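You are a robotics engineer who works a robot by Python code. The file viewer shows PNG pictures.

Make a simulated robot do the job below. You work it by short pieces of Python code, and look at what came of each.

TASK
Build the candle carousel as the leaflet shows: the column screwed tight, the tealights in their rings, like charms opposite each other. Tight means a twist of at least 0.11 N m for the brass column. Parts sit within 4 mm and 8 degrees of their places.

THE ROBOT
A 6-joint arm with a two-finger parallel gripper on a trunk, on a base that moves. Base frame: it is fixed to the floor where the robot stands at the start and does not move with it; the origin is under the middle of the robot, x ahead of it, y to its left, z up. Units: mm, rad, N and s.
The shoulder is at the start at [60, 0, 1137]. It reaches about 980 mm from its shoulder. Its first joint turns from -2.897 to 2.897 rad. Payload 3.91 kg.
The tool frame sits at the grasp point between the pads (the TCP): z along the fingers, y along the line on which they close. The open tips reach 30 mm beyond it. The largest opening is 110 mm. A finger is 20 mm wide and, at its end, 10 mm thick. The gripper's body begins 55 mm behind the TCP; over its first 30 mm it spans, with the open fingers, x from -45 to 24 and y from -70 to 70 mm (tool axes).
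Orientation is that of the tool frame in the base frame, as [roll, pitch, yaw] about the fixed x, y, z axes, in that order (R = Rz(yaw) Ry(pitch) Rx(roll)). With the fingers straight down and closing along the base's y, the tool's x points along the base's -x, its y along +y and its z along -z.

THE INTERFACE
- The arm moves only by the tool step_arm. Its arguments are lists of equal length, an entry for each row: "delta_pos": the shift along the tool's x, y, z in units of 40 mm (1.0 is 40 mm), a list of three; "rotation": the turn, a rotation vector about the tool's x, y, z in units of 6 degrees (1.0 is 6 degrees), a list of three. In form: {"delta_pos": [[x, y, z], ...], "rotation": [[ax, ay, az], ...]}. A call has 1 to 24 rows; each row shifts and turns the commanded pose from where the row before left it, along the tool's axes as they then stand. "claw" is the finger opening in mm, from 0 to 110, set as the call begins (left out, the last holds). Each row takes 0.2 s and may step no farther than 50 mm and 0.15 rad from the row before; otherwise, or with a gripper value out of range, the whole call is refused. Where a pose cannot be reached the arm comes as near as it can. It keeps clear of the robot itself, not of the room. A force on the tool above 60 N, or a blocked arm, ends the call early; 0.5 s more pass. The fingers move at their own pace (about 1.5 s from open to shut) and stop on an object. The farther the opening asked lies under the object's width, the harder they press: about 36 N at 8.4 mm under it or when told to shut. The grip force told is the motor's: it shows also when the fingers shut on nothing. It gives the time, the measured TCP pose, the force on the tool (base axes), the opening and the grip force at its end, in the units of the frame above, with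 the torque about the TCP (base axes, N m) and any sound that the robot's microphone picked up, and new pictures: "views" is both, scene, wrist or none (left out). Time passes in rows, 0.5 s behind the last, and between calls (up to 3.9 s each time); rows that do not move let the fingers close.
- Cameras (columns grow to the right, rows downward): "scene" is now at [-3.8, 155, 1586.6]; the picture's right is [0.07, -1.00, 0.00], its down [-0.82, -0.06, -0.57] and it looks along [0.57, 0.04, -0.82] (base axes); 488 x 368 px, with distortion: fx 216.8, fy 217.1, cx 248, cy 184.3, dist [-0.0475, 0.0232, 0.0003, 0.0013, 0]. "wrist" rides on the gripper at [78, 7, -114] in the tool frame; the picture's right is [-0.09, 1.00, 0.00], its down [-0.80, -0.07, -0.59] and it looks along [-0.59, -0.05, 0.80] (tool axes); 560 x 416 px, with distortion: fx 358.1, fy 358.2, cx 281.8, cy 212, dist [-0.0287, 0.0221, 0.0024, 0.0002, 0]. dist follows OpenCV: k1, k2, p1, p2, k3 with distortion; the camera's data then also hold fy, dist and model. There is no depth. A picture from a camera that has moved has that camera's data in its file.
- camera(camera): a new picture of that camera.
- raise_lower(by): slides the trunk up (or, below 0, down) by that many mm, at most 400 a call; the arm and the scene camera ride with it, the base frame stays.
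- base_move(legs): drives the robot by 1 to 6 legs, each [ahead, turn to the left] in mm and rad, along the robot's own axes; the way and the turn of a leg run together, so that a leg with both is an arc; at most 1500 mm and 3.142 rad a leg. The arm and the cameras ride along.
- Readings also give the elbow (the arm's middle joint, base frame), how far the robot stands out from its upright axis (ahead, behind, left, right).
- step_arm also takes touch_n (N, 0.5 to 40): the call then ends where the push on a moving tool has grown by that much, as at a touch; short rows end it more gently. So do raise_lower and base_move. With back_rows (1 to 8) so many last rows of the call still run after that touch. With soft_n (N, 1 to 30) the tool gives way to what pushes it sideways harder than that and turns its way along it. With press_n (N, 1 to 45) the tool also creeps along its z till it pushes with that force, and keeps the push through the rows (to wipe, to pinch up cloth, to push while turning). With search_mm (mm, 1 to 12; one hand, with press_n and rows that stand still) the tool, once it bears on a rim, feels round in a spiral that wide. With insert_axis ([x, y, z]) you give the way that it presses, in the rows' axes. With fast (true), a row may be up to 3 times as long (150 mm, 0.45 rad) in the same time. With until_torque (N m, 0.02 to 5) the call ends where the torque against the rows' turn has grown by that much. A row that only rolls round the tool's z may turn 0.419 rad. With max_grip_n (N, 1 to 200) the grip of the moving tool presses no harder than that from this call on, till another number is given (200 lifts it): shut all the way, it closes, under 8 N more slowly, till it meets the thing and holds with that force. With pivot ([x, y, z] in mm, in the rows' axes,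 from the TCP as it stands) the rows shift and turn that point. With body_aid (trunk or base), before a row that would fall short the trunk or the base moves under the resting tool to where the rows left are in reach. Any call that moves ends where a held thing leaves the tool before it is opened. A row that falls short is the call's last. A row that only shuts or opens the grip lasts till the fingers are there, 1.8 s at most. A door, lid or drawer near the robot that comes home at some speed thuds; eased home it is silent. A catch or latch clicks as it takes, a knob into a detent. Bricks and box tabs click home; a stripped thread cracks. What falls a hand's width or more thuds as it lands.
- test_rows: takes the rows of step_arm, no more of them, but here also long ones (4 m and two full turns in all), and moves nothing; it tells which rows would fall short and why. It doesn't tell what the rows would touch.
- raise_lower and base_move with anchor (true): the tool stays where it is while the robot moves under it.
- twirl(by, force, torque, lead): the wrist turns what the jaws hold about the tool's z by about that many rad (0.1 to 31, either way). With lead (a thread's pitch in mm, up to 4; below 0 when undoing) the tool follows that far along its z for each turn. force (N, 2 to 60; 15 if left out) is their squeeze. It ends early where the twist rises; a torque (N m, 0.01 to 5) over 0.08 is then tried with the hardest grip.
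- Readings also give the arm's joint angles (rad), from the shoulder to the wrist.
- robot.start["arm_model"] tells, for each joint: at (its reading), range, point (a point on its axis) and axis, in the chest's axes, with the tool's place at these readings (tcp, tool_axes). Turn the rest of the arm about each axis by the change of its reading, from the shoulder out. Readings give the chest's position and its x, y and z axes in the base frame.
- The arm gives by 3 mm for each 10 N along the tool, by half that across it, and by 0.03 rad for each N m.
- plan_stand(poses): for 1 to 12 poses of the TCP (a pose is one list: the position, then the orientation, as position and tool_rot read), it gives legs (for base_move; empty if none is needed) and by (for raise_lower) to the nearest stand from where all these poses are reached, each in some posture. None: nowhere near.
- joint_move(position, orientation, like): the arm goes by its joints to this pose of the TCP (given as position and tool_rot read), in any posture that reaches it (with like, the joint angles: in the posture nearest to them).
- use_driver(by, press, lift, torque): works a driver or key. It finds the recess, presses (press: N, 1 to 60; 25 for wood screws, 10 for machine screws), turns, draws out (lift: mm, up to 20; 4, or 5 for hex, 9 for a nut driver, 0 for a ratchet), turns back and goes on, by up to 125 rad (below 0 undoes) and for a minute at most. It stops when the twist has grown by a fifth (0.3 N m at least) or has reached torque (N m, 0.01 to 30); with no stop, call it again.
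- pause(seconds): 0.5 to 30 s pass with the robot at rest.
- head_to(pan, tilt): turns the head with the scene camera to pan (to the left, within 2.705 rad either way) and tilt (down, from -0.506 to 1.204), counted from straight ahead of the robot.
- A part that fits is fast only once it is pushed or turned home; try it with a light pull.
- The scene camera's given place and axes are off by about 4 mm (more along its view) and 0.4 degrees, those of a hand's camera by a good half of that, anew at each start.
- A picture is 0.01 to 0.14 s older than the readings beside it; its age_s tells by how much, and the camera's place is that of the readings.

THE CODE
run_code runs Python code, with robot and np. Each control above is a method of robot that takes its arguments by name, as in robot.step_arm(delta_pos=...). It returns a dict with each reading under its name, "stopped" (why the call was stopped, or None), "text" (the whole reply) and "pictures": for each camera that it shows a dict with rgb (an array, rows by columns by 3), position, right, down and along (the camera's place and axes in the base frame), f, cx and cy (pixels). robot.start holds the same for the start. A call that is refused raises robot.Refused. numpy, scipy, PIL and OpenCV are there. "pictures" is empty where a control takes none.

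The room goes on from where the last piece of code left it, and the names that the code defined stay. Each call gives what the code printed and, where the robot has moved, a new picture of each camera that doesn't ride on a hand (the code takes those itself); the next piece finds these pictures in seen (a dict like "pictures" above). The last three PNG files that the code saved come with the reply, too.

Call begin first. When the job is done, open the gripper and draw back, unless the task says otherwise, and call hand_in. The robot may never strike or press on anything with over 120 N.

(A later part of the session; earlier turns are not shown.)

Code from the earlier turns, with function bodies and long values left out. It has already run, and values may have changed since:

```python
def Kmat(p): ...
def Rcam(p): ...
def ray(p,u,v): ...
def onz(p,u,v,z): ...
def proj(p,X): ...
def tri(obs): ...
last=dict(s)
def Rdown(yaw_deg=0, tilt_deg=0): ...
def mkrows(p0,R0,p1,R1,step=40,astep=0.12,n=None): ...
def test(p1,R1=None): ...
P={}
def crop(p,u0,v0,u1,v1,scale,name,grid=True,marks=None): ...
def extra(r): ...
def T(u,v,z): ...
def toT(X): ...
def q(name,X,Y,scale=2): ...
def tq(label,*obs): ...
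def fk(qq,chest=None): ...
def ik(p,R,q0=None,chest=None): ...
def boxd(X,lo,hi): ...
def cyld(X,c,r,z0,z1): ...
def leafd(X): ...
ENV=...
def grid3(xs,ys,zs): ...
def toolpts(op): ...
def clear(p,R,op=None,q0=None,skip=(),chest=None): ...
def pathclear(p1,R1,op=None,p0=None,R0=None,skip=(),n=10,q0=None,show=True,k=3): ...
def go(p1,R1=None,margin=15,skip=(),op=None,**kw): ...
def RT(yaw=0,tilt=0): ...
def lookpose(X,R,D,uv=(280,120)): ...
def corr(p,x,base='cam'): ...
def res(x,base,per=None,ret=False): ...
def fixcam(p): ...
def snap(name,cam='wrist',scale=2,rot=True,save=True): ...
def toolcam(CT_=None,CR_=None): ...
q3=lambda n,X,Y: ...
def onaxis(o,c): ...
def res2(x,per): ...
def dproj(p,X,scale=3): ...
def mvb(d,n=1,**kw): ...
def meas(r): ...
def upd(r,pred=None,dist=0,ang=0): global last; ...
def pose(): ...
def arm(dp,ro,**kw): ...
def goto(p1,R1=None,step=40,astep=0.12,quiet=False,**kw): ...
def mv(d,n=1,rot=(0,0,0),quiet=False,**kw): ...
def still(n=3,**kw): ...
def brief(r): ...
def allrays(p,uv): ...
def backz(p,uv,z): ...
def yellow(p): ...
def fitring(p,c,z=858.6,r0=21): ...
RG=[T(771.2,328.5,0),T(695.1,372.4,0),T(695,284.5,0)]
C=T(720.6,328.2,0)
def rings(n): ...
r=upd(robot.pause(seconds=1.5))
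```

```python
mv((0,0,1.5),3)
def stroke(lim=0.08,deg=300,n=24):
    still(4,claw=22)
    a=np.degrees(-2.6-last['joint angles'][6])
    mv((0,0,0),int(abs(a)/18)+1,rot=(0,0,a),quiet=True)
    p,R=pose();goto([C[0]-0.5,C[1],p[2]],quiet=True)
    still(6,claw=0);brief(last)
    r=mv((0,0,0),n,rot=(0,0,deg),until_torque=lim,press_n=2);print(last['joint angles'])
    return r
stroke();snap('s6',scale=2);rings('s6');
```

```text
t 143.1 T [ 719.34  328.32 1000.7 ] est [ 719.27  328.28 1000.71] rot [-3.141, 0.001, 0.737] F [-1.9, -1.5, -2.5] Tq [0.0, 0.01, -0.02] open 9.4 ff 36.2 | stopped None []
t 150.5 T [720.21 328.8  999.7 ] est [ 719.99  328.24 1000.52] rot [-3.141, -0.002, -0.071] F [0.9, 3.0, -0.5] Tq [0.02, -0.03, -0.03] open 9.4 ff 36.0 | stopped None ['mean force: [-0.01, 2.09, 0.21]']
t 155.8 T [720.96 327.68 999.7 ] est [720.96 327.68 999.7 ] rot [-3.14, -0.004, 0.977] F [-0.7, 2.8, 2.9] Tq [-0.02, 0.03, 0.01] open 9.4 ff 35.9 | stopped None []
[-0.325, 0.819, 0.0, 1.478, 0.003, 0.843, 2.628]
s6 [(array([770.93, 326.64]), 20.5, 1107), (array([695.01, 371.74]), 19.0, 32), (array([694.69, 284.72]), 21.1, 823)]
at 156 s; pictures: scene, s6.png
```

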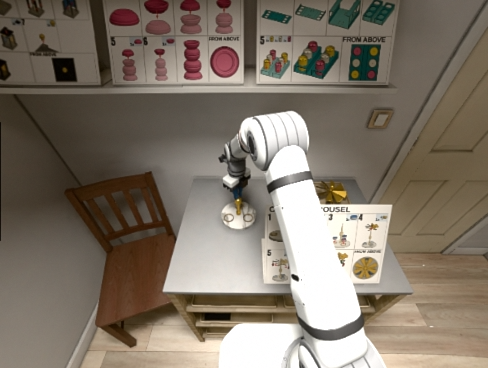

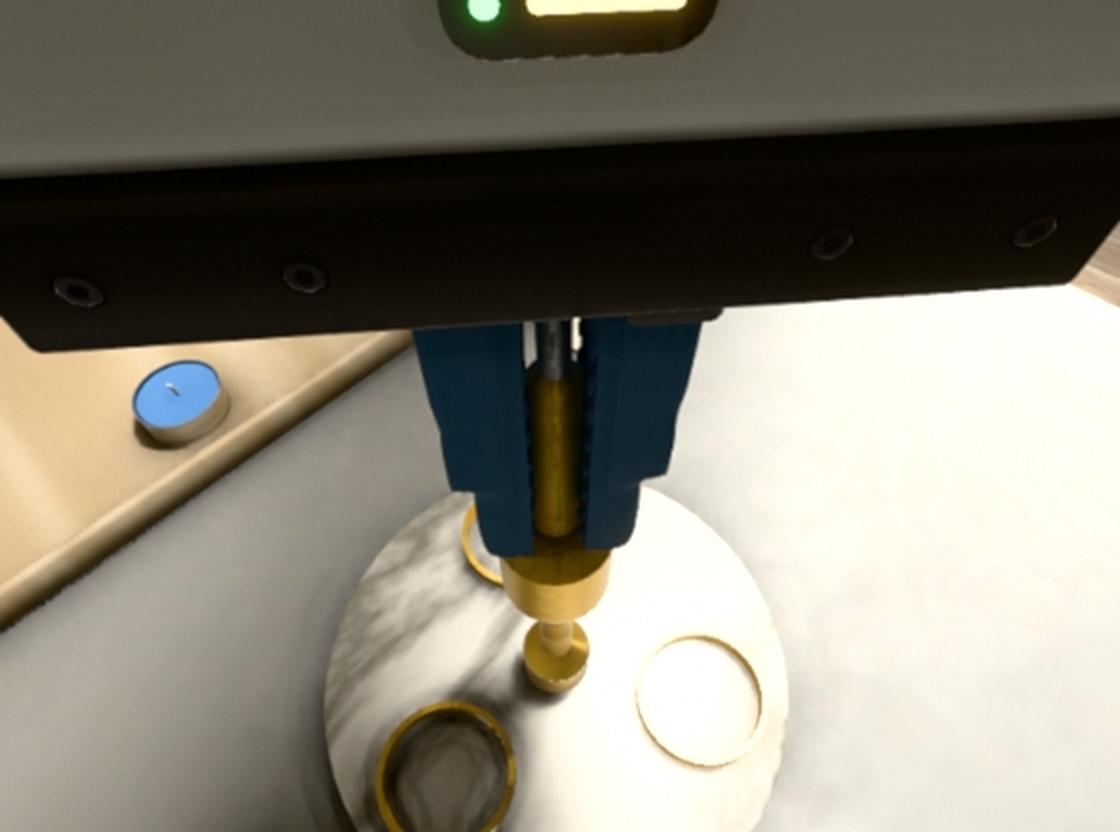

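```python
C=C+np.array([0,0.4,0])
for i in range(4):
    r=stroke();snap('s7',scale=2);rings('s7')
    if r['stopped']: break
```

```text
t 163.2 T [719.79 329.37 998.5 ] est [719.79 329.26 998.45] rot [3.14, 0.0, -0.078] F [0.3, -2.2, 0.2] Tq [0.0, 0.01, -0.01] open 9.3 ff 35.9 | stopped None ['mean force: [-0.01, -1.14, 0.13]']
t 168.5 T [719.58 329.3  997.2 ] est [719.58 329.3  997.2 ] rot [3.14, -0.001, 0.968] F [-0.9, 0.2, 1.5] Tq [-0.03, 0.02, 0.0] open 9.3 ff 36.0 | stopped None []
[-0.326, 0.82, 0.0, 1.477, 0.0, 0.845, 2.641]
s7 [(array([770.  , 328.49]), 20.5, 1045), (array([695.21, 373.25]), 19.7, 34), (array([694.06, 285.92]), 20.9, 820)]
t 175.8 T [720.58 329.25 996.5 ] est [720.19 328.85 997.53] rot [3.141, -0.001, -0.073] F [-0.1, -1.0, 0.2] Tq [0.01, 0.0, 0.0] open 9.3 ff 36.6 | stopped None ['mean force: [-0.11, -0.83, -0.27]']
t 181.1 T [720.34 328.99 996.4 ] est [720.34 328.99 996.4 ] rot [-3.141, 0.001, 0.973] F [-0.7, -0.3, -0.1] Tq [-0.02, -0.03, 0.0] open 9.3 ff 36.0 | stopped None []
[-0.326, 0.824, 0.0, 1.475, 0.0, 0.843, 2.639]
s7 [(array([770.08, 328.3 ]), 20.5, 1094), (array([695.53, 372.22]), 20.6, 40), (array([694.37, 285.15]), 21.1, 838)]
t 188.4 T [719.89 329.35 995.5 ] est [719.71 328.69 995.  ] rot [-3.14, 0.0, -0.074] F [-1.3, 1.1, 0.4] Tq [0.07, 0.01, -0.01] open 9.4 ff 36.4 | stopped None ['mean force: [-0.42, 0.64, 0.59]']
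t 193.7 T [718.32 328.26 994.2 ] est [718.32 328.26 994.2 ] rot [3.141, 0.002, 0.975] F [0.3, -1.2, 1.1] Tq [0.02, -0.06, 0.02] open 9.4 ff 36.6 | stopped None []
[-0.325, 0.824, 0.0, 1.48, -0.002, 0.84, 2.634]
s7 [(array([769.03, 328.38]), 20.4, 1102), (array([695.29, 372.34]), 20.9, 40), (array([693.63, 285.79]), 21.0, 843)]
t 200.8 T [718.86 329.2  995.2 ] est [719.59 328.82 995.28] rot [3.141, 0.003, -0.074] F [-0.6, 3.2, 0.0] Tq [0.05, 0.0, -0.01] open 9.3 ff 36.2 | stopped None ['mean force: [-0.25, 1.89, 0.01]']
t 203.8 T [718.66 329.22 994.7 ] est [718.66 329.22 994.7 ] rot [3.141, 0.001, -2.432] F [-0.3, -0.1, 0.7] Tq [0.02, 0.01, -0.09] open 9.4 ff 35.8 | stopped stopped in row 13: the torque grew by the amount asked; the commanded pose is now the measured one ['stopped in row 13: the torque grew by the amount asked; the commanded pose is now the measured one']
[-0.325, 0.824, 0.0, 1.48, 0.0, 0.836, -0.241]
s7 [(array([770.3, 330.4]), 21.0, 914), (array([694.49, 373.41]), 20.9, 711), (array([694.49, 285.85]), 21.0, 553)]
at 204 s; pictures: scene, s7.png
```

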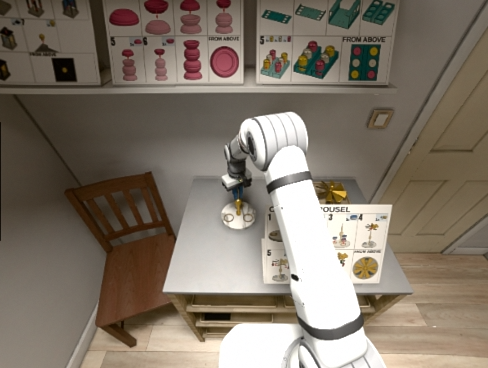

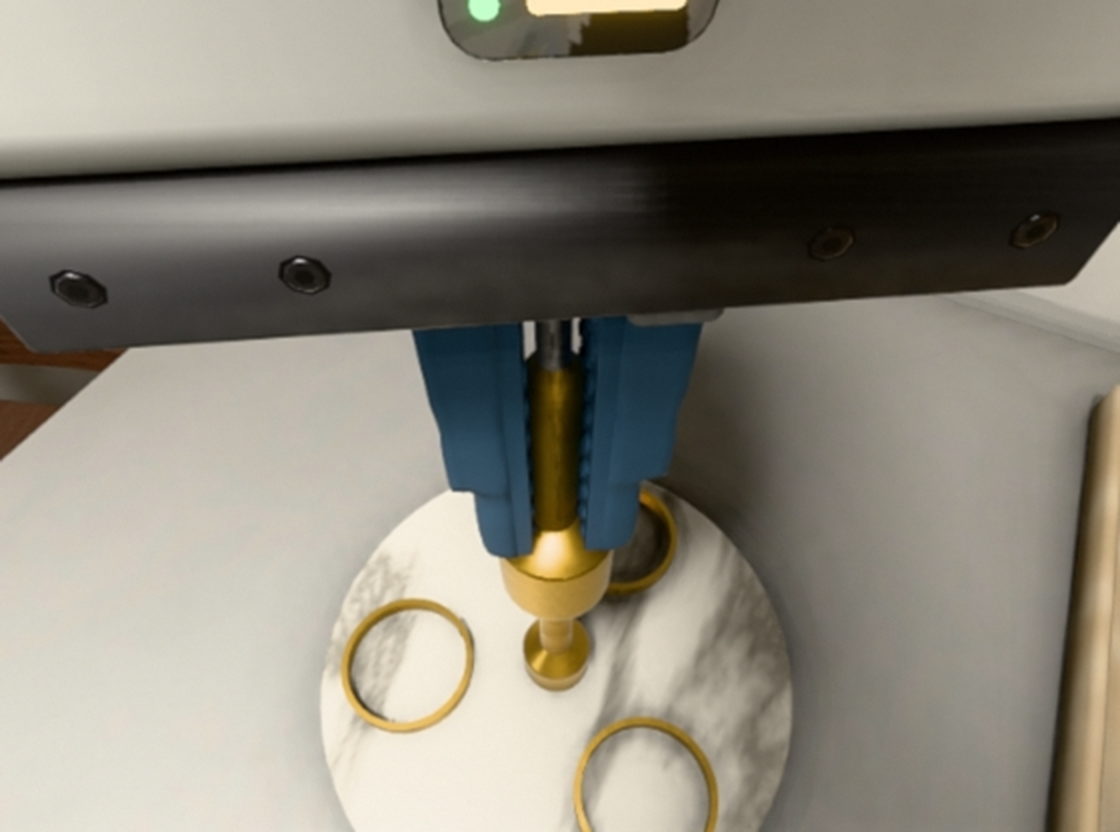

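```python
def tq_mean(n=6):
    v=[]
    for i in range(n):
        r=upd(robot.pause(seconds=0.5));v.append(r['torque'])
    return np.mean(v,0),np.std(v,0)/np.sqrt(n)
def dishang(n):
    f=[fitring(P[n],c) for c in RG];c=np.array([a for a,_,_ in f]);m=c.mean(0)
    an=np.degrees(np.arctan2(*(toT(c-m)[:,[1,0]].T)))-[0,120,-120]
    return toT(m)[:2],an.mean()
print(tq_mean(),dishang('s7'),dishang('d1'))
for i in range(4):
    r=mv((0,0,0),2,rot=(0,0,2),quiet=True);print(r['tool_rot'],r['torque'],r['force'],tq_mean(4)[0],extra(r))
snap('s8',save=False);print(dishang('s8'))
```

```text
(array([-0.  ,  0.01, -0.05]), array([0.01, 0.01, 0.01])) (array([719.76, 329.88]), np.float64(0.2901027265892997)) (array([720.34, 327.89]), np.float64(0.009524307130747317))
[3.141, -0.001, -2.458] [0.01, 0.0, 0.09] [0.0, -0.2, 1.0] [ 0.   -0.01  0.06] []
[-3.14, -0.001, -2.491] [0.04, -0.02, 0.12] [-0.8, 0.7, 0.1] [0.01 0.   0.09] []
[3.141, 0.0, -2.531] [-0.02, 0.03, 0.12] [-0.6, -1.2, 1.3] [-0.01  0.01  0.11] []
[3.141, 0.001, -2.565] [-0.04, 0.03, 0.13] [-0.5, 0.6, 0.3] [ 0.  -0.   0.1] []
(array([719.74, 329.83]), np.float64(0.32488290866880537))
at 217 s; pictures: scene
```

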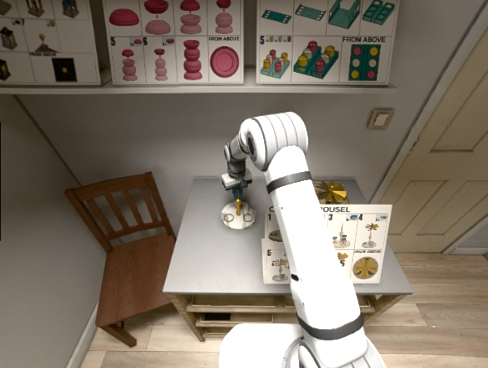

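```python
for i in range(8):
    r=mv((0,0,0),2,rot=(0,0,3),quiet=True);m=tq_mean(5)[0];snap('s8',save=False);d=dishang('s8')
    print(r['tool_rot'],r['torque'],r['force'],np.round(m*1000),d,extra(r))
    if m[2]>0.165 or abs(d[1])>3: break
```

```text
[3.142, 0.0, -2.616] [-0.01, 0.0, 0.12] [0.2, 0.0, 1.3] [  2.   4. 100.] (array([719.67, 329.63]), np.float64(0.20982695018618544)) []
[-3.141, 0.0, -2.67] [0.02, 0.02, 0.11] [-0.6, -0.3, 0.1] [ 10.   8. 108.] (array([719.62, 329.3 ]), np.float64(0.03715724846274606)) []
[3.141, 0.0, -2.718] [-0.02, -0.02, 0.12] [0.1, -0.7, 0.4] [ -4. -18.  94.] (array([719.49, 329.19]), np.float64(-0.2171013528621675)) []
[3.141, 0.002, -2.776] [0.0, -0.02, 0.13] [-0.7, -0.7, 1.2] [ 16.  12. 100.] (array([719.37, 329.59]), np.float64(0.3331929418899147)) []
[-3.142, 0.0, -2.825] [-0.03, 0.01, 0.1] [0.2, -0.1, 1.0] [ 2.  2. 88.] (array([719.46, 330.01]), np.float64(0.6704084855696718)) []
[3.141, -0.001, -2.877] [-0.02, -0.01, 0.12] [1.1, -0.4, 0.6] [  6. -14.  76.] (array([719.48, 329.77]), np.float64(0.37402056906410214)) []
[3.141, 0.001, -2.931] [-0.01, 0.02, 0.15] [1.9, -0.5, 0.2] [ 4. 14. 92.] (array([719.57, 329.15]), np.float64(-0.15107137387327574)) []
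[-3.141, 0.0, -2.984] [0.01, -0.02, 0.11] [-0.3, 0.0, 0.6] [  4.   6. 118.] (array([719.69, 328.89]), np.float64(-0.5818276650602452)) []
at 243 s; pictures: scene
```

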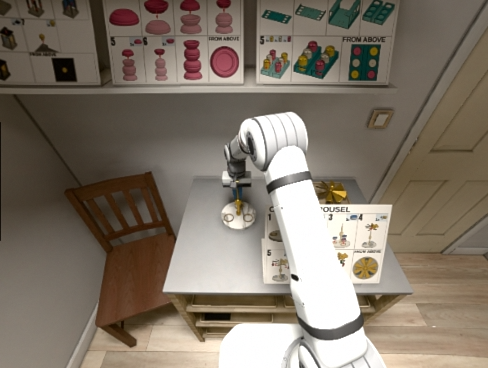

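```python
still(5,claw=50);brief(last)
p,R=pose();print(toT(p))
C=T(719.8,329.0,0)
ENV['column']=lambda X:np.minimum(cyld(X,(719.8,329),5,845,1042),cyld(X,(719.8,329),14,927,960))
ENV['dish']=lambda X:cyld(X,(719.8,329),82,845,863)
goto([p[0],p[1],1100],step=20)
for yaw in(-10,-30,-50,-70):
    for tilt in (55,65,80):
        o,qq,e=clear(C+[0,0,944],RT(yaw,tilt),op=50);print(yaw,tilt,o[:4],round(e,1),qq)
```

```text
t 245.1 T [719.11 329.56 994.4 ] est [719.01 329.48 994.63] rot [3.142, 0.003, -2.99] F [-0.4, -1.1, 0.2] Tq [-0.01, -0.01, 0.0] open 49.5 ff 0.1 | stopped None ['mean force: [0.07, -0.09, 0.19]']
[719.01 329.48 994.63]
t 246.8 T [ 719.1   328.76 1100.5 ] est [ 719.04  329.2  1100.19] rot [3.142, 0.003, -2.99] F [0.4, 0.6, -0.3] Tq [0.02, 0.01, 0.0] open 49.5 ff 0.1 | stopped None []
-10 55 [(11.0, 'fing', 'column'), (14.2, 'body', 'column'), (55.6, 'fing', 'dish'), (59.7, 'body', 'leaflet')] 0.0 [-0.49  0.87  0.    1.96 -2.28  0.74  2.86]
-10 65 [(11.0, 'fing', 'column'), (25.8, 'body', 'column'), (50.5, 'cam', 'table'), (55.5, 'cam', 'dish')] 0.0 [-0.52  0.93  0.    1.98  0.78 -0.96 -0.18]
-10 80 [(11.0, 'fing', 'column'), (19.0, 'cam', 'table'), (28.9, 'cam', 'dish'), (38.5, 'body', 'column')] 0.0 [-0.54  1.05  0.    1.96  0.74 -1.29 -0.09]
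-30 55 [(11.0, 'fing', 'column'), (14.2, 'body', 'column'), (55.6, 'fing', 'dish'), (63.6, 'wrist', 'column')] 0.0 [-0.57  0.92  0.    1.81 -1.73  0.83  2.64]
-30 65 [(11.0, 'fing', 'column'), (25.8, 'body', 'column'), (50.5, 'cam', 'table'), (55.5, 'cam', 'dish')] 0.0 [-0.6   0.98  0.    1.81 -1.84  1.01  2.77]
-30 80 [(11.0, 'fing', 'column'), (19.0, 'cam', 'table'), (28.9, 'cam', 'dish'), (38.5, 'body', 'column')] 0.0 [-0.63  1.09  0.    1.77 -1.93  1.29  2.88]
-50 55 [(11.0, 'fing', 'column'), (14.2, 'body', 'column'), (55.6, 'fing', 'dish'), (63.6, 'wrist', 'column')] 0.0 [-0.6   1.    0.    1.6  -1.3   1.01  2.49]
-50 65 [(11.0, 'fing', 'column'), (25.8, 'body', 'column'), (50.5, 'cam', 'table'), (55.5, 'cam', 'dish')] 0.0 [-0.63  1.06  0.    1.58 -1.41  1.16  2.59]
-50 80 [(11.0, 'fing', 'column'), (19.0, 'cam', 'table'), (28.9, 'cam', 'dish'), (38.5, 'body', 'column')] 0.0 [-0.66  1.17  0.    1.52 -1.53  1.4   2.68]
-70 55 [(11.0, 'fing', 'column'), (14.2, 'body', 'column'), (55.6, 'fing', 'dish'), (63.6, 'wrist', 'column')] 0.0 [-0.59  1.1   0.    1.35 -0.99  1.25  2.43]
-70 65 [(11.0, 'fing', 'column'), (25.8, 'body', 'column'), (50.5, 'cam', 'table'), (55.5, 'cam', 'dish')] 0.0 [-0.62  1.17  0.    1.3  -1.09  1.39  2.48]
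-70 80 [(11.0, 'fing', 'column'), (19.0, 'cam', 'table'), (28.9, 'cam', 'dish'), (38.5, 'body', 'column')] 0.0 [-0.64  1.28  0.    1.21 -1.23  1.6   2.53]
at 247 s; pictures: scene
```

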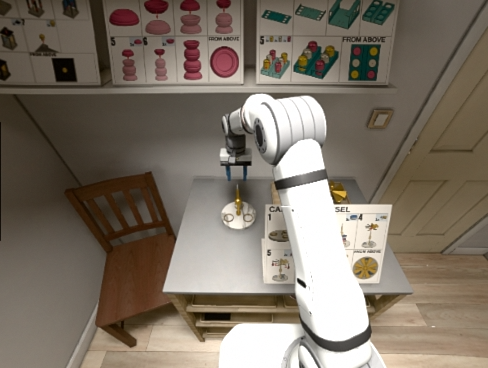

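```python
def hd(yaw): a=np.radians(8.1+yaw);return np.array([np.cos(a),np.sin(a),0])
R=RT(-35,62)
go(C-90*hd(-35)+[0,0,1100],RT(-35,0),claw=56)
go(C-90*hd(-35)+[0,0,1000],R);print(last['joint angles'])
go(C-60*hd(-35)+[0,0,950],R);still(2);snap('n1',scale=2)
go(C+[0,0,945],R,step=12,margin=8);still(2);snap('n2',scale=3);print(last['joint angles'])
```

```text
t 248.4 T [ 647.27  379.79 1100.7 ] est [ 646.68  380.2  1100.35] rot [-3.139, -0.002, 2.665] F [-0.1, 0.1, -0.3] Tq [-0.02, 0.0, 0.01] open 56.4 ff 0.0 | stopped None []
t 250.8 T [ 646.55  381.1  1000.4 ] est [ 646.38  380.93 1000.26] rot [3.129, 1.083, 2.658] F [0.1, -0.5, -0.1] Tq [0.02, -0.03, -0.01] open 56.4 ff 0.0 | stopped None []
[-0.77, 0.833, 0.0, 1.881, -1.522, 1.052, 2.66]
t 251.6 T [671.38 363.23 949.6 ] est [670.98 363.33 949.82] rot [-3.137, 1.083, 2.679] F [0.0, 0.6, -0.4] Tq [0.0, -0.01, -0.03] open 56.4 ff 0.0 | stopped None []
t 253.5 T [719.65 329.08 944.9 ] est [719.75 329.03 944.97] rot [-3.137, 1.081, 2.679] F [-0.1, -0.8, 0.9] Tq [0.02, 0.0, 0.01] open 56.4 ff 0.0 | stopped None []
[-0.602, 0.979, 0.0, 1.761, -1.691, 0.984, 2.684]
at 254 s; pictures: scene, n1.png, n2.png
```

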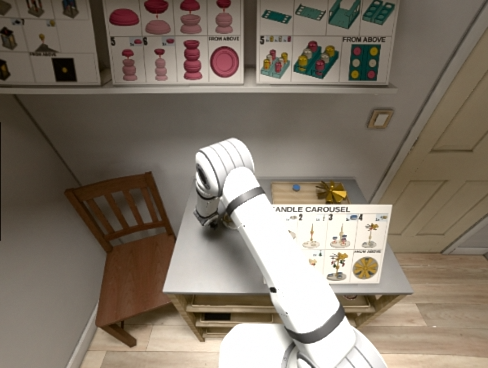

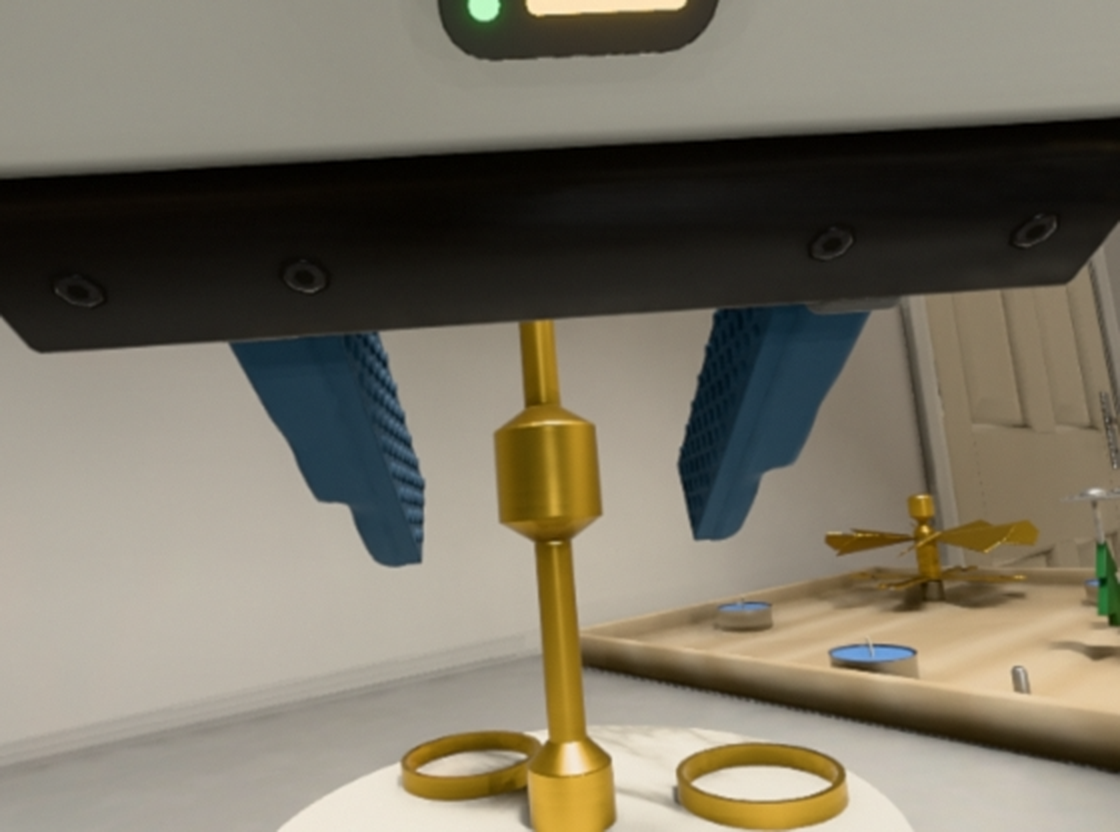

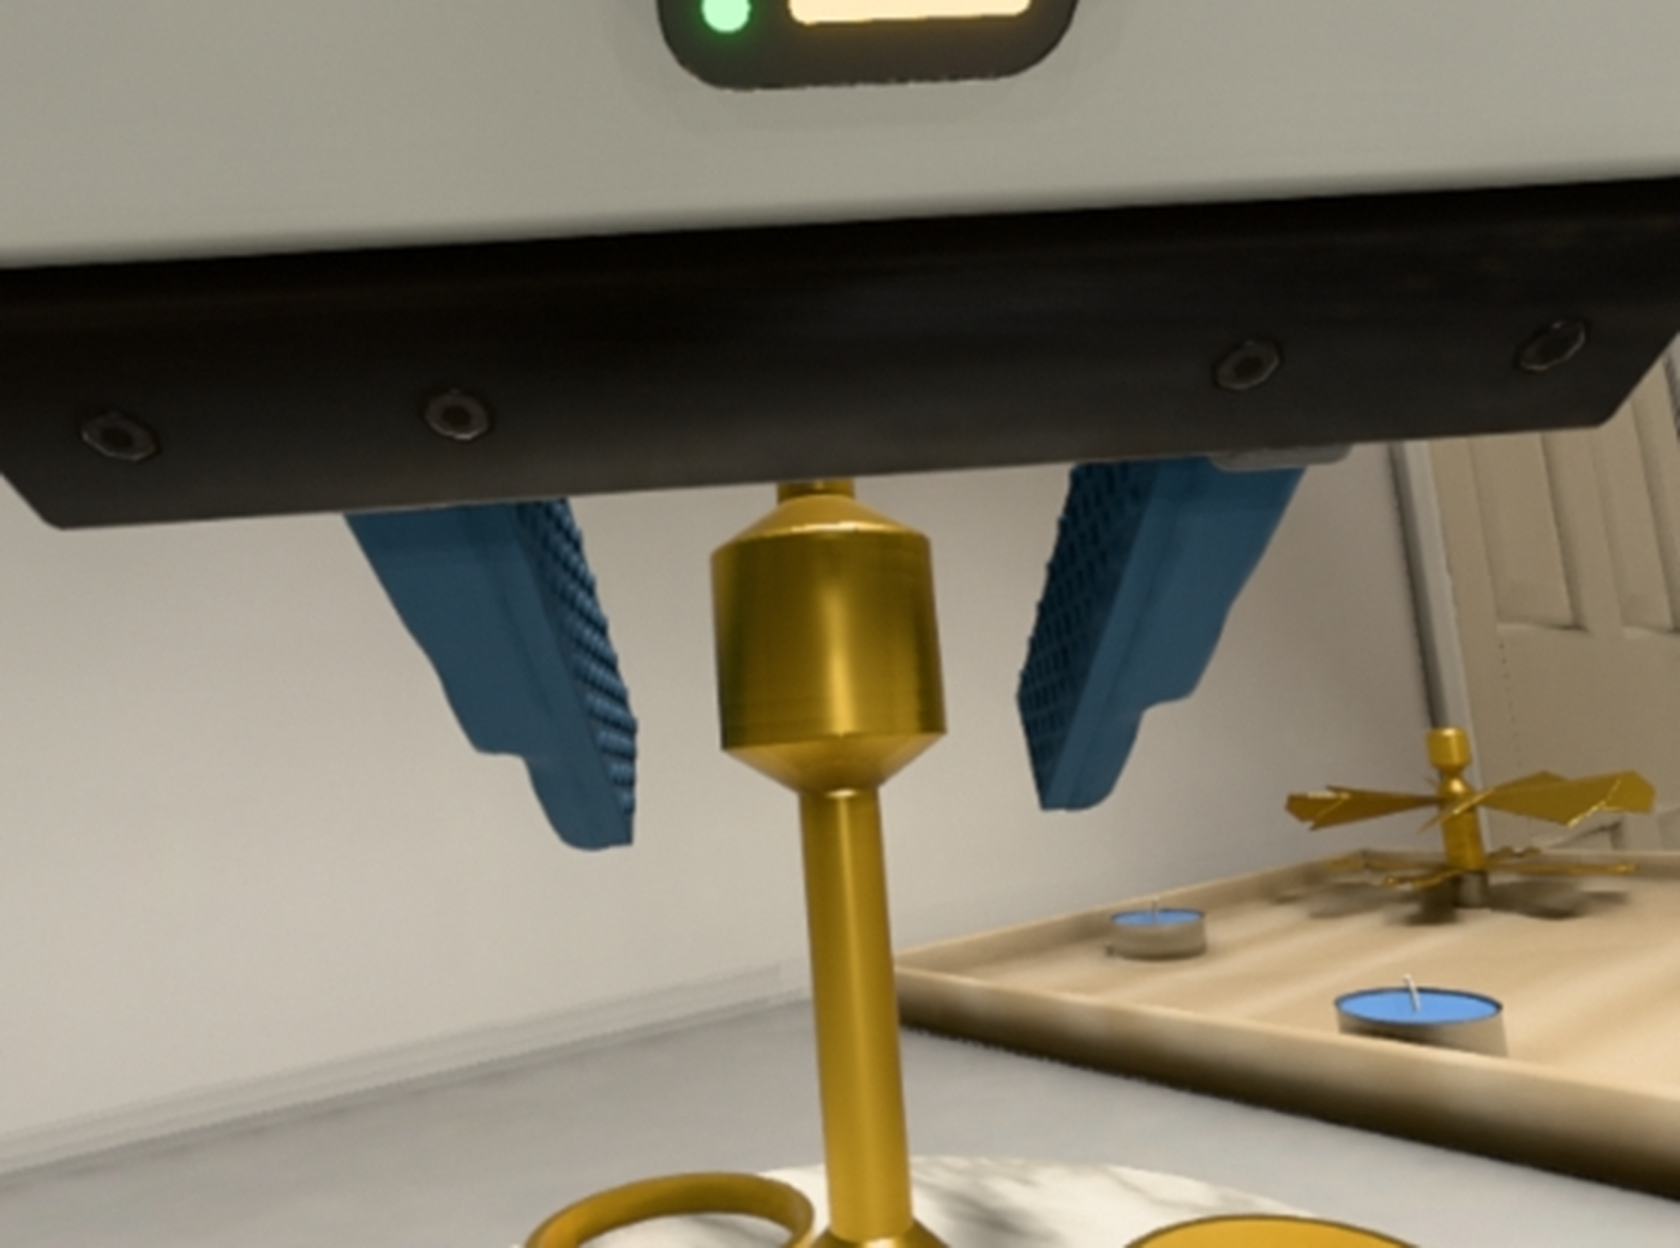

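```python
mv((0,0.6,0),2);print('free',tq_mean(5))
still(4,claw=36);still(7,claw=0);brief(last);print(tq_mean(5))
def ringz(n):
    f=[fitring(P[n],c) for c in RG];return [(toT(a)[:2],int(k)) for a,b,k in f]
snap('n3',save=False);print(ringz('n3'))
def twist(deg):
    R=pose()[1];return mv((0,0,0),2,rot=R.T@np.array([0,0,-deg]),quiet=True)
for i in range(4):
    r=twist(1.0);m=tq_mean(5)[0];snap('n3',save=False)
    print(r['tool_rot'],r['torque'],last['mean force'] if 'mean force' in last else r['force'],np.round(m*1000),ringz('n3'),extra(r))
    if m[2]>0.16: break
```

```text
t 254.8 T [721.02 329.49 945.4 ] est [720.25 329.56 945.09] rot [-3.137, 1.081, 2.679] F [-0.5, 0.4, 0.1] Tq [0.01, -0.03, 0.02] open 56.4 ff 0.0 | stopped None []
free (array([0.01, 0.  , 0.  ]), array([0.01, 0.01, 0.01]))
t 260.7 T [721.05 328.99 945.8 ] est [720.62 329.37 945.26] rot [-3.137, 1.081, 2.679] F [-0.5, -1.8, 0.3] Tq [-0.02, 0.01, -0.07] open 27.0 ff 36.0 | stopped None ['mean force: [-0.67, -1.35, 0.02]']
(array([-0.01,  0.  , -0.03]), array([0.01, 0.01, 0.01]))
[(array([769.86, 330.19]), 504), (array([695.1, 372.4]), 0), (array([678.32, 303.46]), 0)]
[-3.136, 1.079, 2.671] [-0.02, 0.05, 0.13] [-0.27, -1.47, 0.47] [ -4.   8. 164.] [(array([770.11, 329.87]), 487), (array([695.1, 372.4]), 0), (array([675.5 , 307.22]), 0)] []
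at 267 s; pictures: scene
```

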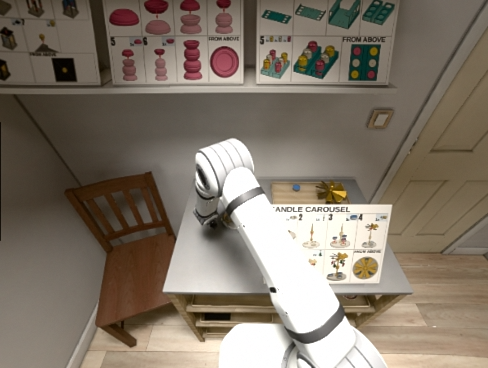

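```python
print(tq_mean(8))
r=twist(0.5);m=tq_mean(8);snap('n3',save=False)
print(r['tool_rot'],r['torque'],last['mean force'] if 'mean force' in last else r['force'],np.round(m[0]*1000),ringz('n3'),extra(r))
```

```text
(array([-0.01,  0.  ,  0.14]), array([0.  , 0.  , 0.01]))
[-3.138, 1.081, 2.661] [0.0, -0.02, 0.18] [2.42, -0.59, 1.36] [ 25. -14. 138.] [(array([770.61, 329.63]), 483), (array([695.1, 372.4]), 0), (array([675.06, 308.3 ]), 0)] []
at 275 s; pictures: scene
```

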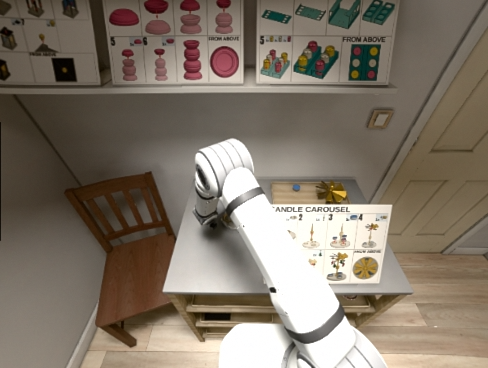

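```python
for i in range(3):
    r=twist(2.0);m=tq_mean(6);snap('n3',save=(i==2))
    print(r['tool_rot'],r['torque'],last['mean force'] if 'mean force' in last else r['force'],np.round(m[0]*1000),ringz('n3')[0],extra(r))
    if m[0][2]>0.19: break
```

```text
[-3.137, 1.083, 2.619] [-0.02, -0.02, 0.16] [2.02, -1.5, 2.13] [  3. -20. 150.] (array([771.18, 329.45]), 512) []
[-3.137, 1.082, 2.591] [-0.02, -0.01, 0.18] [1.64, -2.12, 2.19] [  7.   5. 207.] (array([770.98, 329.74]), 490) []
at 283 s; pictures: scene
```

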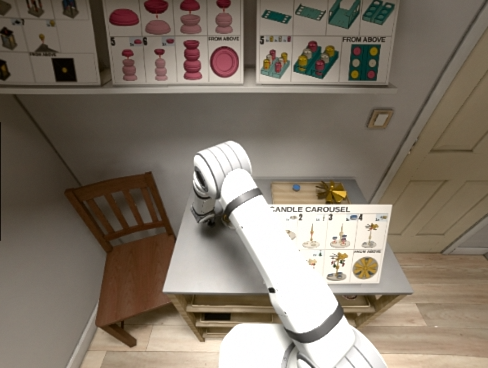

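```python
still(6,claw=60);brief(last)
go(C-100*hd(-40)+[0,0,950],RT(-40,62),step=20,margin=8)
go(C-100*hd(-40)+[0,0,950],RT(-40,45),step=20);still(2);snap('n4',scale=3)
```

```text
t 284.6 T [718.46 328.55 945.  ] est [720.31 329.02 945.47] rot [-3.138, 1.082, 2.581] F [0.1, 0.4, -0.3] Tq [-0.03, 0.0, 0.03] open 60.3 ff 0.0 | stopped None ['mean force: [0.42, -0.24, 0.49]']
t 286.2 T [642.21 393.94 949.5 ] est [642.83 393.53 949.81] rot [-3.136, 1.082, 2.59] F [-0.6, -0.4, 0.4] Tq [-0.02, 0.0, 0.0] open 60.3 ff 0.1 | stopped None []
t 287.3 T [644.82 393.77 949.1 ] est [643.75 393.45 949.69] rot [3.136, 0.786, 2.577] F [0.0, 0.2, -0.9] Tq [-0.02, 0.01, -0.02] open 60.3 ff 0.1 | stopped None []
at 288 s; pictures: scene, n4.png
```

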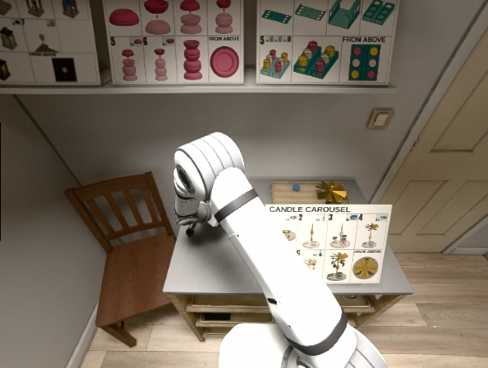

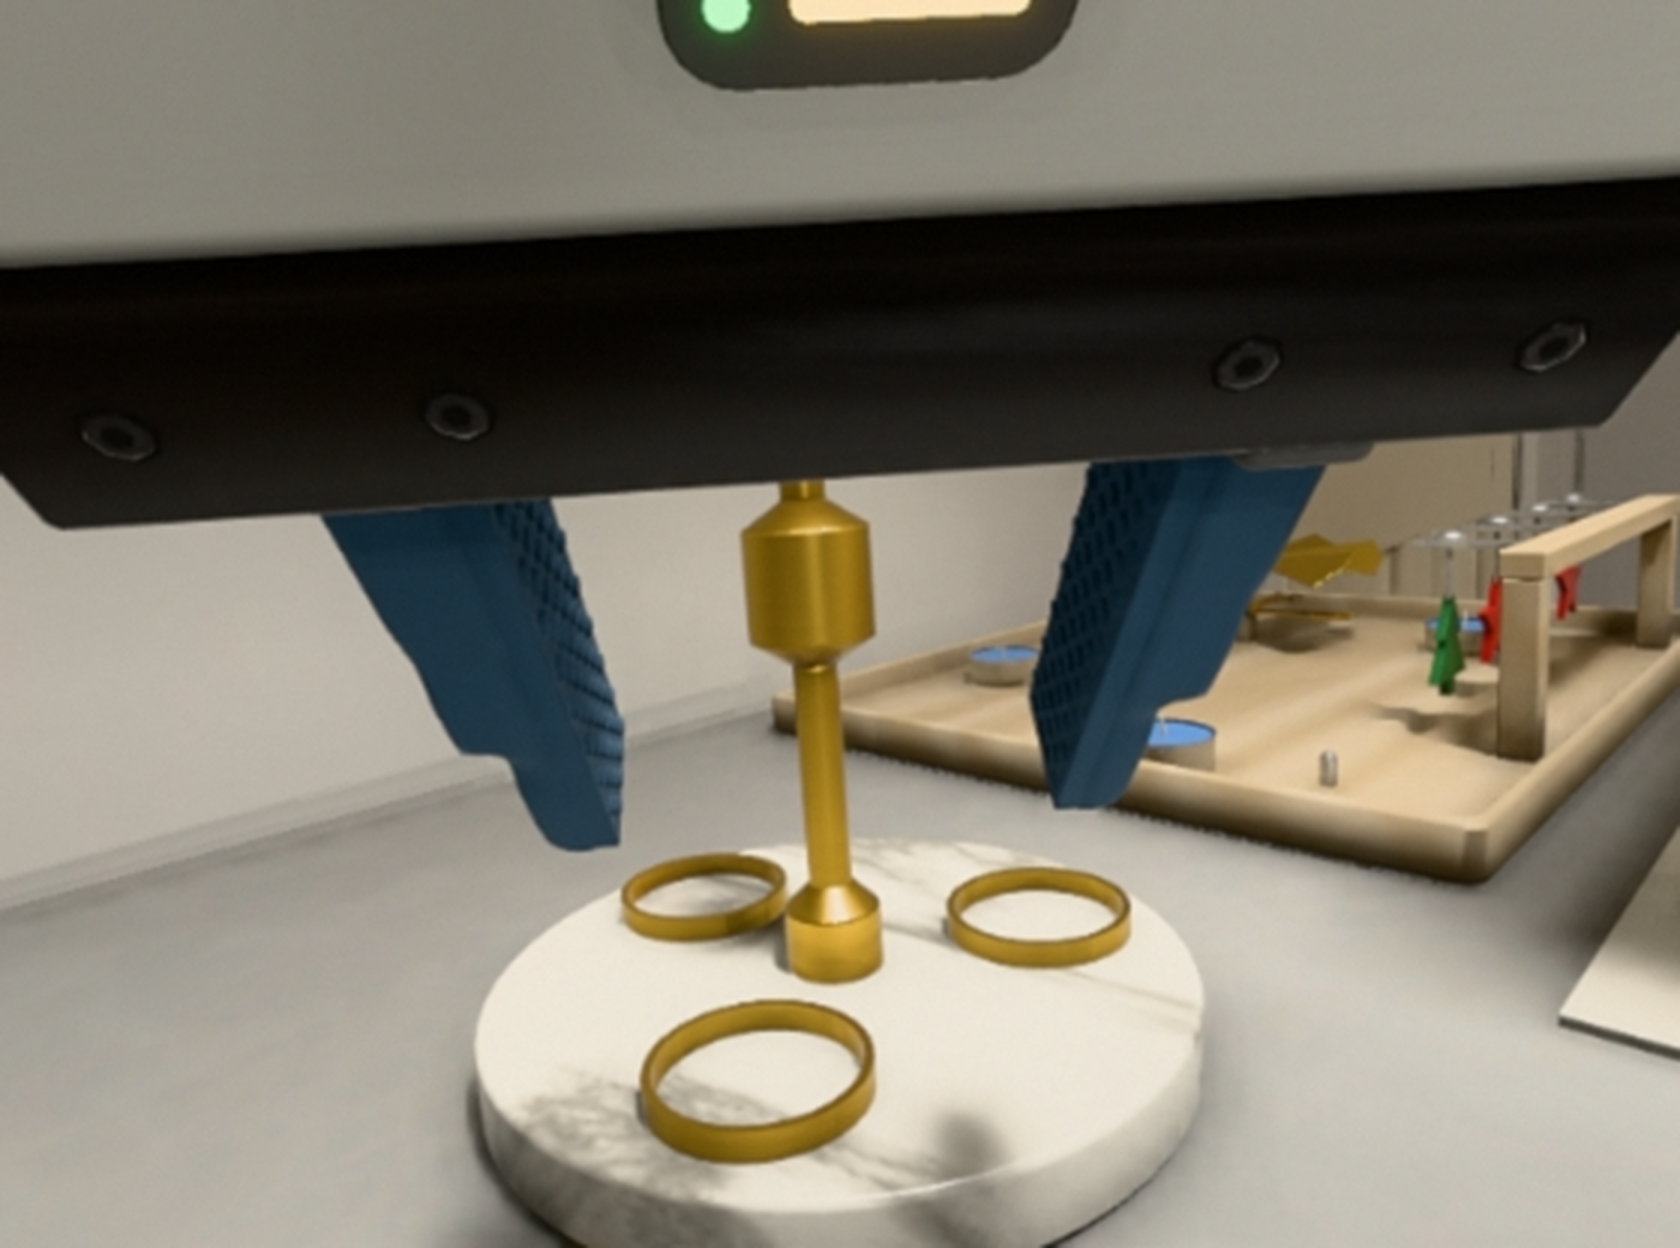

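```python
ENV['column']=lambda X:np.minimum(np.minimum(cyld(X,(719.8,329),5,845,1042),cyld(X,(719.8,329),14,927,960)),cyld(X,(719.8,329),11,845,876))
def tlpose(c,zb,yaw,tilt,h=6.0,back=3):
    R=RT(yaw,tilt); corner=np.array([c[0],c[1],zb+h])-back*hd(yaw)*np.sign(tilt if tilt else 0)
    xo=10*np.sign(tilt)
    return corner-R@np.array([xo,0,30.]),R
RG=[T(770.7,329.2,0),T(694.6,372.9,0),T(694.5,285.2,0)]
qn=np.array([-0.3,0.9,0,1.6,0,0.7,0.3])
for nm,c,yaws in[('far',RG[0],(-90,-105,-120,-135,105,120,135)),('left',RG[1],(-30,-60,-90)),('right',RG[2],(0,15,30,60,90))]:
    for tilt in(30,38):
        for yaw in yaws:
            p,R=tlpose(c,856,yaw,tilt);q0=qn.copy();q0[6]=-np.radians(yaw)*0.9
            o,qq,e=clear(p,R,op=46,q0=q0,skip=('dish','table'));print(nm,yaw,tilt,o[:3],round(e,1),qq)
```

```text
far -90 30 [(-1.8, 'body', 'column'), (6.0, 'fing', 'column'), (45.3, 'wrist', 'column')] 0.0 [-0.45  1.25  0.    0.96 -0.5   1.22  2.27]
far -105 30 [(3.1, 'body', 'column'), (5.1, 'fing', 'column'), (55.5, 'fore', 'column')] 0.0 [-0.43  1.34  0.    0.77 -0.4   1.4   2.41]
far -120 30 [(4.8, 'fing', 'column'), (10.0, 'body', 'column'), (39.7, 'elbow', 'leaflet')] 0.0 [-0.4   1.44  0.    0.55 -0.31  1.58  2.56]
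far -135 30 [(1.2, 'elbow', 'leaflet'), (7.7, 'upper', 'leaflet'), (11.0, 'fing', 'column')] 2.0 [-0.37  1.61  0.    0.2  -0.21  1.81  2.73]
far 105 30 [(3.1, 'body', 'column'), (5.3, 'fing', 'column'), (50.4, 'fore', 'leaflet')] 0.0 [-0.13  1.16  0.    1.18  0.64  0.98 -2.11]
far 120 30 [(4.7, 'fing', 'column'), (9.7, 'body', 'column'), (52.7, 'fore', 'leaflet')] 0.0 [-0.14  1.23  0.    1.02  0.53  1.16 -2.23]
far 135 30 [(10.8, 'fing', 'column'), (20.0, 'body', 'column'), (35.5, 'elbow', 'leaflet')] 0.0 [-0.16  1.31  0.    0.83  0.43  1.34 -2.36]
far -90 38 [(2.8, 'body', 'column'), (6.3, 'fing', 'column'), (60.8, 'wrist', 'column')] 0.0 [-0.49  1.33  0.    0.85 -0.59  1.36  2.31]
far -105 38 [(5.1, 'fing', 'column'), (12.0, 'body', 'column'), (51.7, 'elbow', 'leaflet')] 0.0 [-0.46  1.47  0.    0.54 -0.48  1.6   2.39]
far -120 38 [(5.9, 'fing', 'column'), (22.6, 'elbow', 'leaflet'), (23.8, 'body', 'column')] 9.3 [-0.42  1.63  0.    0.2  -0.38  1.83  2.51]
far -135 38 [(6.9, 'elbow', 'leaflet'), (11.9, 'upper', 'leaflet'), (12.5, 'fing', 'column')] 22.3 [-0.38  1.62  0.    0.2  -0.26  1.86  2.73]
far 105 38 [(5.2, 'fing', 'column'), (11.7, 'body', 'column'), (51.6, 'fore', 'leaflet')] 0.0 [-0.09  1.2   0.    1.15  0.76  1.07 -2.21]
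far 120 38 [(5.8, 'fing', 'column'), (23.4, 'body', 'column'), (33.8, 'elbow', 'leaflet')] 0.0 [-0.11  1.29  0.    0.93  0.63  1.29 -2.28]
far 135 38 [(7.9, 'elbow', 'leaflet'), (12.3, 'fing', 'column'), (25.6, 'upper', 'leaflet')] 0.0 [-0.13  1.42  0.    0.65  0.51  1.52 -2.37]
left -30 30 [(18.6, 'fing', 'column'), (27.8, 'body', 'column'), (76.3, 'wrist', 'column')] 0.0 [-0.57  0.94  0.    1.71 -1.14  0.51  2.12]
left -60 30 [(31.9, 'fing', 'column'), (34.6, 'body', 'column'), (80.5, 'wrist', 'column')] 0.0 [-0.59  1.03  0.    1.49 -0.75  0.82  2.22]
left -90 30 [(18.7, 'fing', 'column'), (28.0, 'body', 'column'), (76.3, 'wrist', 'column')] 0.0 [-0.56  1.14  0.    1.23 -0.49  1.12  2.43]
left -30 38 [(20.1, 'fing', 'column'), (41.9, 'body', 'column'), (92.3, 'wrist', 'column')] 0.0 [-0.61  0.96  0.    1.74 -1.39  0.6   2.4 ]
left -60 38 [(33.2, 'fing', 'column'), (48.7, 'body', 'column'), (96.7, 'wrist', 'column')] 0.0 [-0.63  1.07  0.    1.46 -0.88  0.92  2.34]
left -90 38 [(20.2, 'fing', 'column'), (42.0, 'body', 'column'), (92.4, 'wrist', 'column')] 0.0 [-0.6   1.2   0.    1.13 -0.56  1.27  2.47]
right 0 30 [(3.4, 'fore', 'leaflet'), (4.4, 'fing', 'column'), (7.7, 'body', 'leaflet')] 0.0 [-0.33  0.85  0.    1.98  0.73 -0.25 -0.43]
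right 15 30 [(-22.2, 'fore', 'leaflet'), (-9.9, 'wrist', 'leaflet'), (-1.3, 'cam', 'leaflet')] 0.0 [-0.27  0.84  0.    1.99  0.02 -0.22 -0.01]
right 30 30 [(-29.3, 'fore', 'leaflet'), (-27.8, 'cam', 'leaflet'), (-12.3, 'wrist', 'leaflet')] 0.0 [-0.21  0.85  0.    1.98  2.44  0.24 -2.73]
right 60 30 [(-3.1, 'fore', 'leaflet'), (3.4, 'cam', 'leaflet'), (7.6, 'body', 'leaflet')] 0.0 [-0.11  0.89  0.    1.87  1.44  0.42 -2.29]
right 90 30 [(18.6, 'fing', 'column'), (27.9, 'body', 'column'), (29.7, 'fore', 'leaflet')] 0.0 [-0.07  0.96  0.    1.67  0.9   0.69 -2.26]
right 0 38 [(-6.8, 'body', 'leaflet'), (4.6, 'fore', 'leaflet'), (5.5, 'fing', 'column')] 0.0 [-0.35  0.87  0.    2.05  0.5  -0.45 -0.18]
right 15 38 [(-30.6, 'fore', 'leaflet'), (-23.0, 'wrist', 'leaflet'), (-4.5, 'cam', 'leaflet')] 0.0 [-0.27  0.86  0.    2.07  0.01 -0.45 -0.  ]
right 30 38 [(-49.2, 'fore', 'leaflet'), (-40.6, 'cam', 'leaflet'), (-39.1, 'wrist', 'leaflet')] 0.0 [-0.19  0.87  0.    2.05 -0.48 -0.45  0.17]
right 60 38 [(-12.4, 'fore', 'leaflet'), (-6.5, 'cam', 'leaflet'), (-3.3, 'body', 'leaflet')] 0.0 [-0.07  0.91  0.    1.91  1.71  0.54 -2.6 ]
right 90 38 [(18.9, 'fore', 'leaflet'), (20.1, 'fing', 'column'), (32.1, 'body', 'leaflet')] 0.0 [-0.03  0.99  0.    1.66  1.05  0.79 -2.42]
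at 288 s; pictures: none, as the robot has not moved
```

```python
go(T(640,395,1100),RT(-40,20))
go(T(720,230,1110),RT(-60,10))
go(T(770,120,1000),RT(-70,20));still(2);snap('a1',scale=3)
go(T(790,40,980),RT(-110,25));still(2);snap('a2',scale=3);print(last['joint angles'])
```

```text
t 289.0 T [ 639.26  396.58 1100.  ] est [ 639.6   395.86 1100.  ] rot [3.141, 0.352, 2.586] F [0.2, 0.1, -0.3] Tq [-0.01, 0.02, -0.01] open 60.3 ff 0.1 | stopped None []
t 290.4 T [ 719.62  228.79 1109.9 ] est [ 719.75  229.23 1109.94] rot [-3.134, 0.168, 2.231] F [-1.1, -0.3, 0.0] Tq [0.0, -0.02, 0.02] open 60.3 ff 0.1 | stopped None []
t 291.8 T [771.19 118.52 999.3 ] est [770.73 119.1  999.57] rot [3.133, 0.348, 2.061] F [0.1, 0.4, 0.2] Tq [0.02, 0.0, 0.01] open 60.3 ff 0.2 | stopped None []
t 294.0 T [790.    39.89 980.9 ] est [790.    39.94 980.47] rot [-3.139, 0.441, 1.357] F [-0.3, 0.6, 0.3] Tq [0.01, -0.02, 0.0] open 60.3 ff 0.0 | stopped None []
[0.012, 1.03, 0.0, 1.155, -0.454, 1.155, 2.14]
at 294 s; pictures: scene, a1.png, a2.png
```

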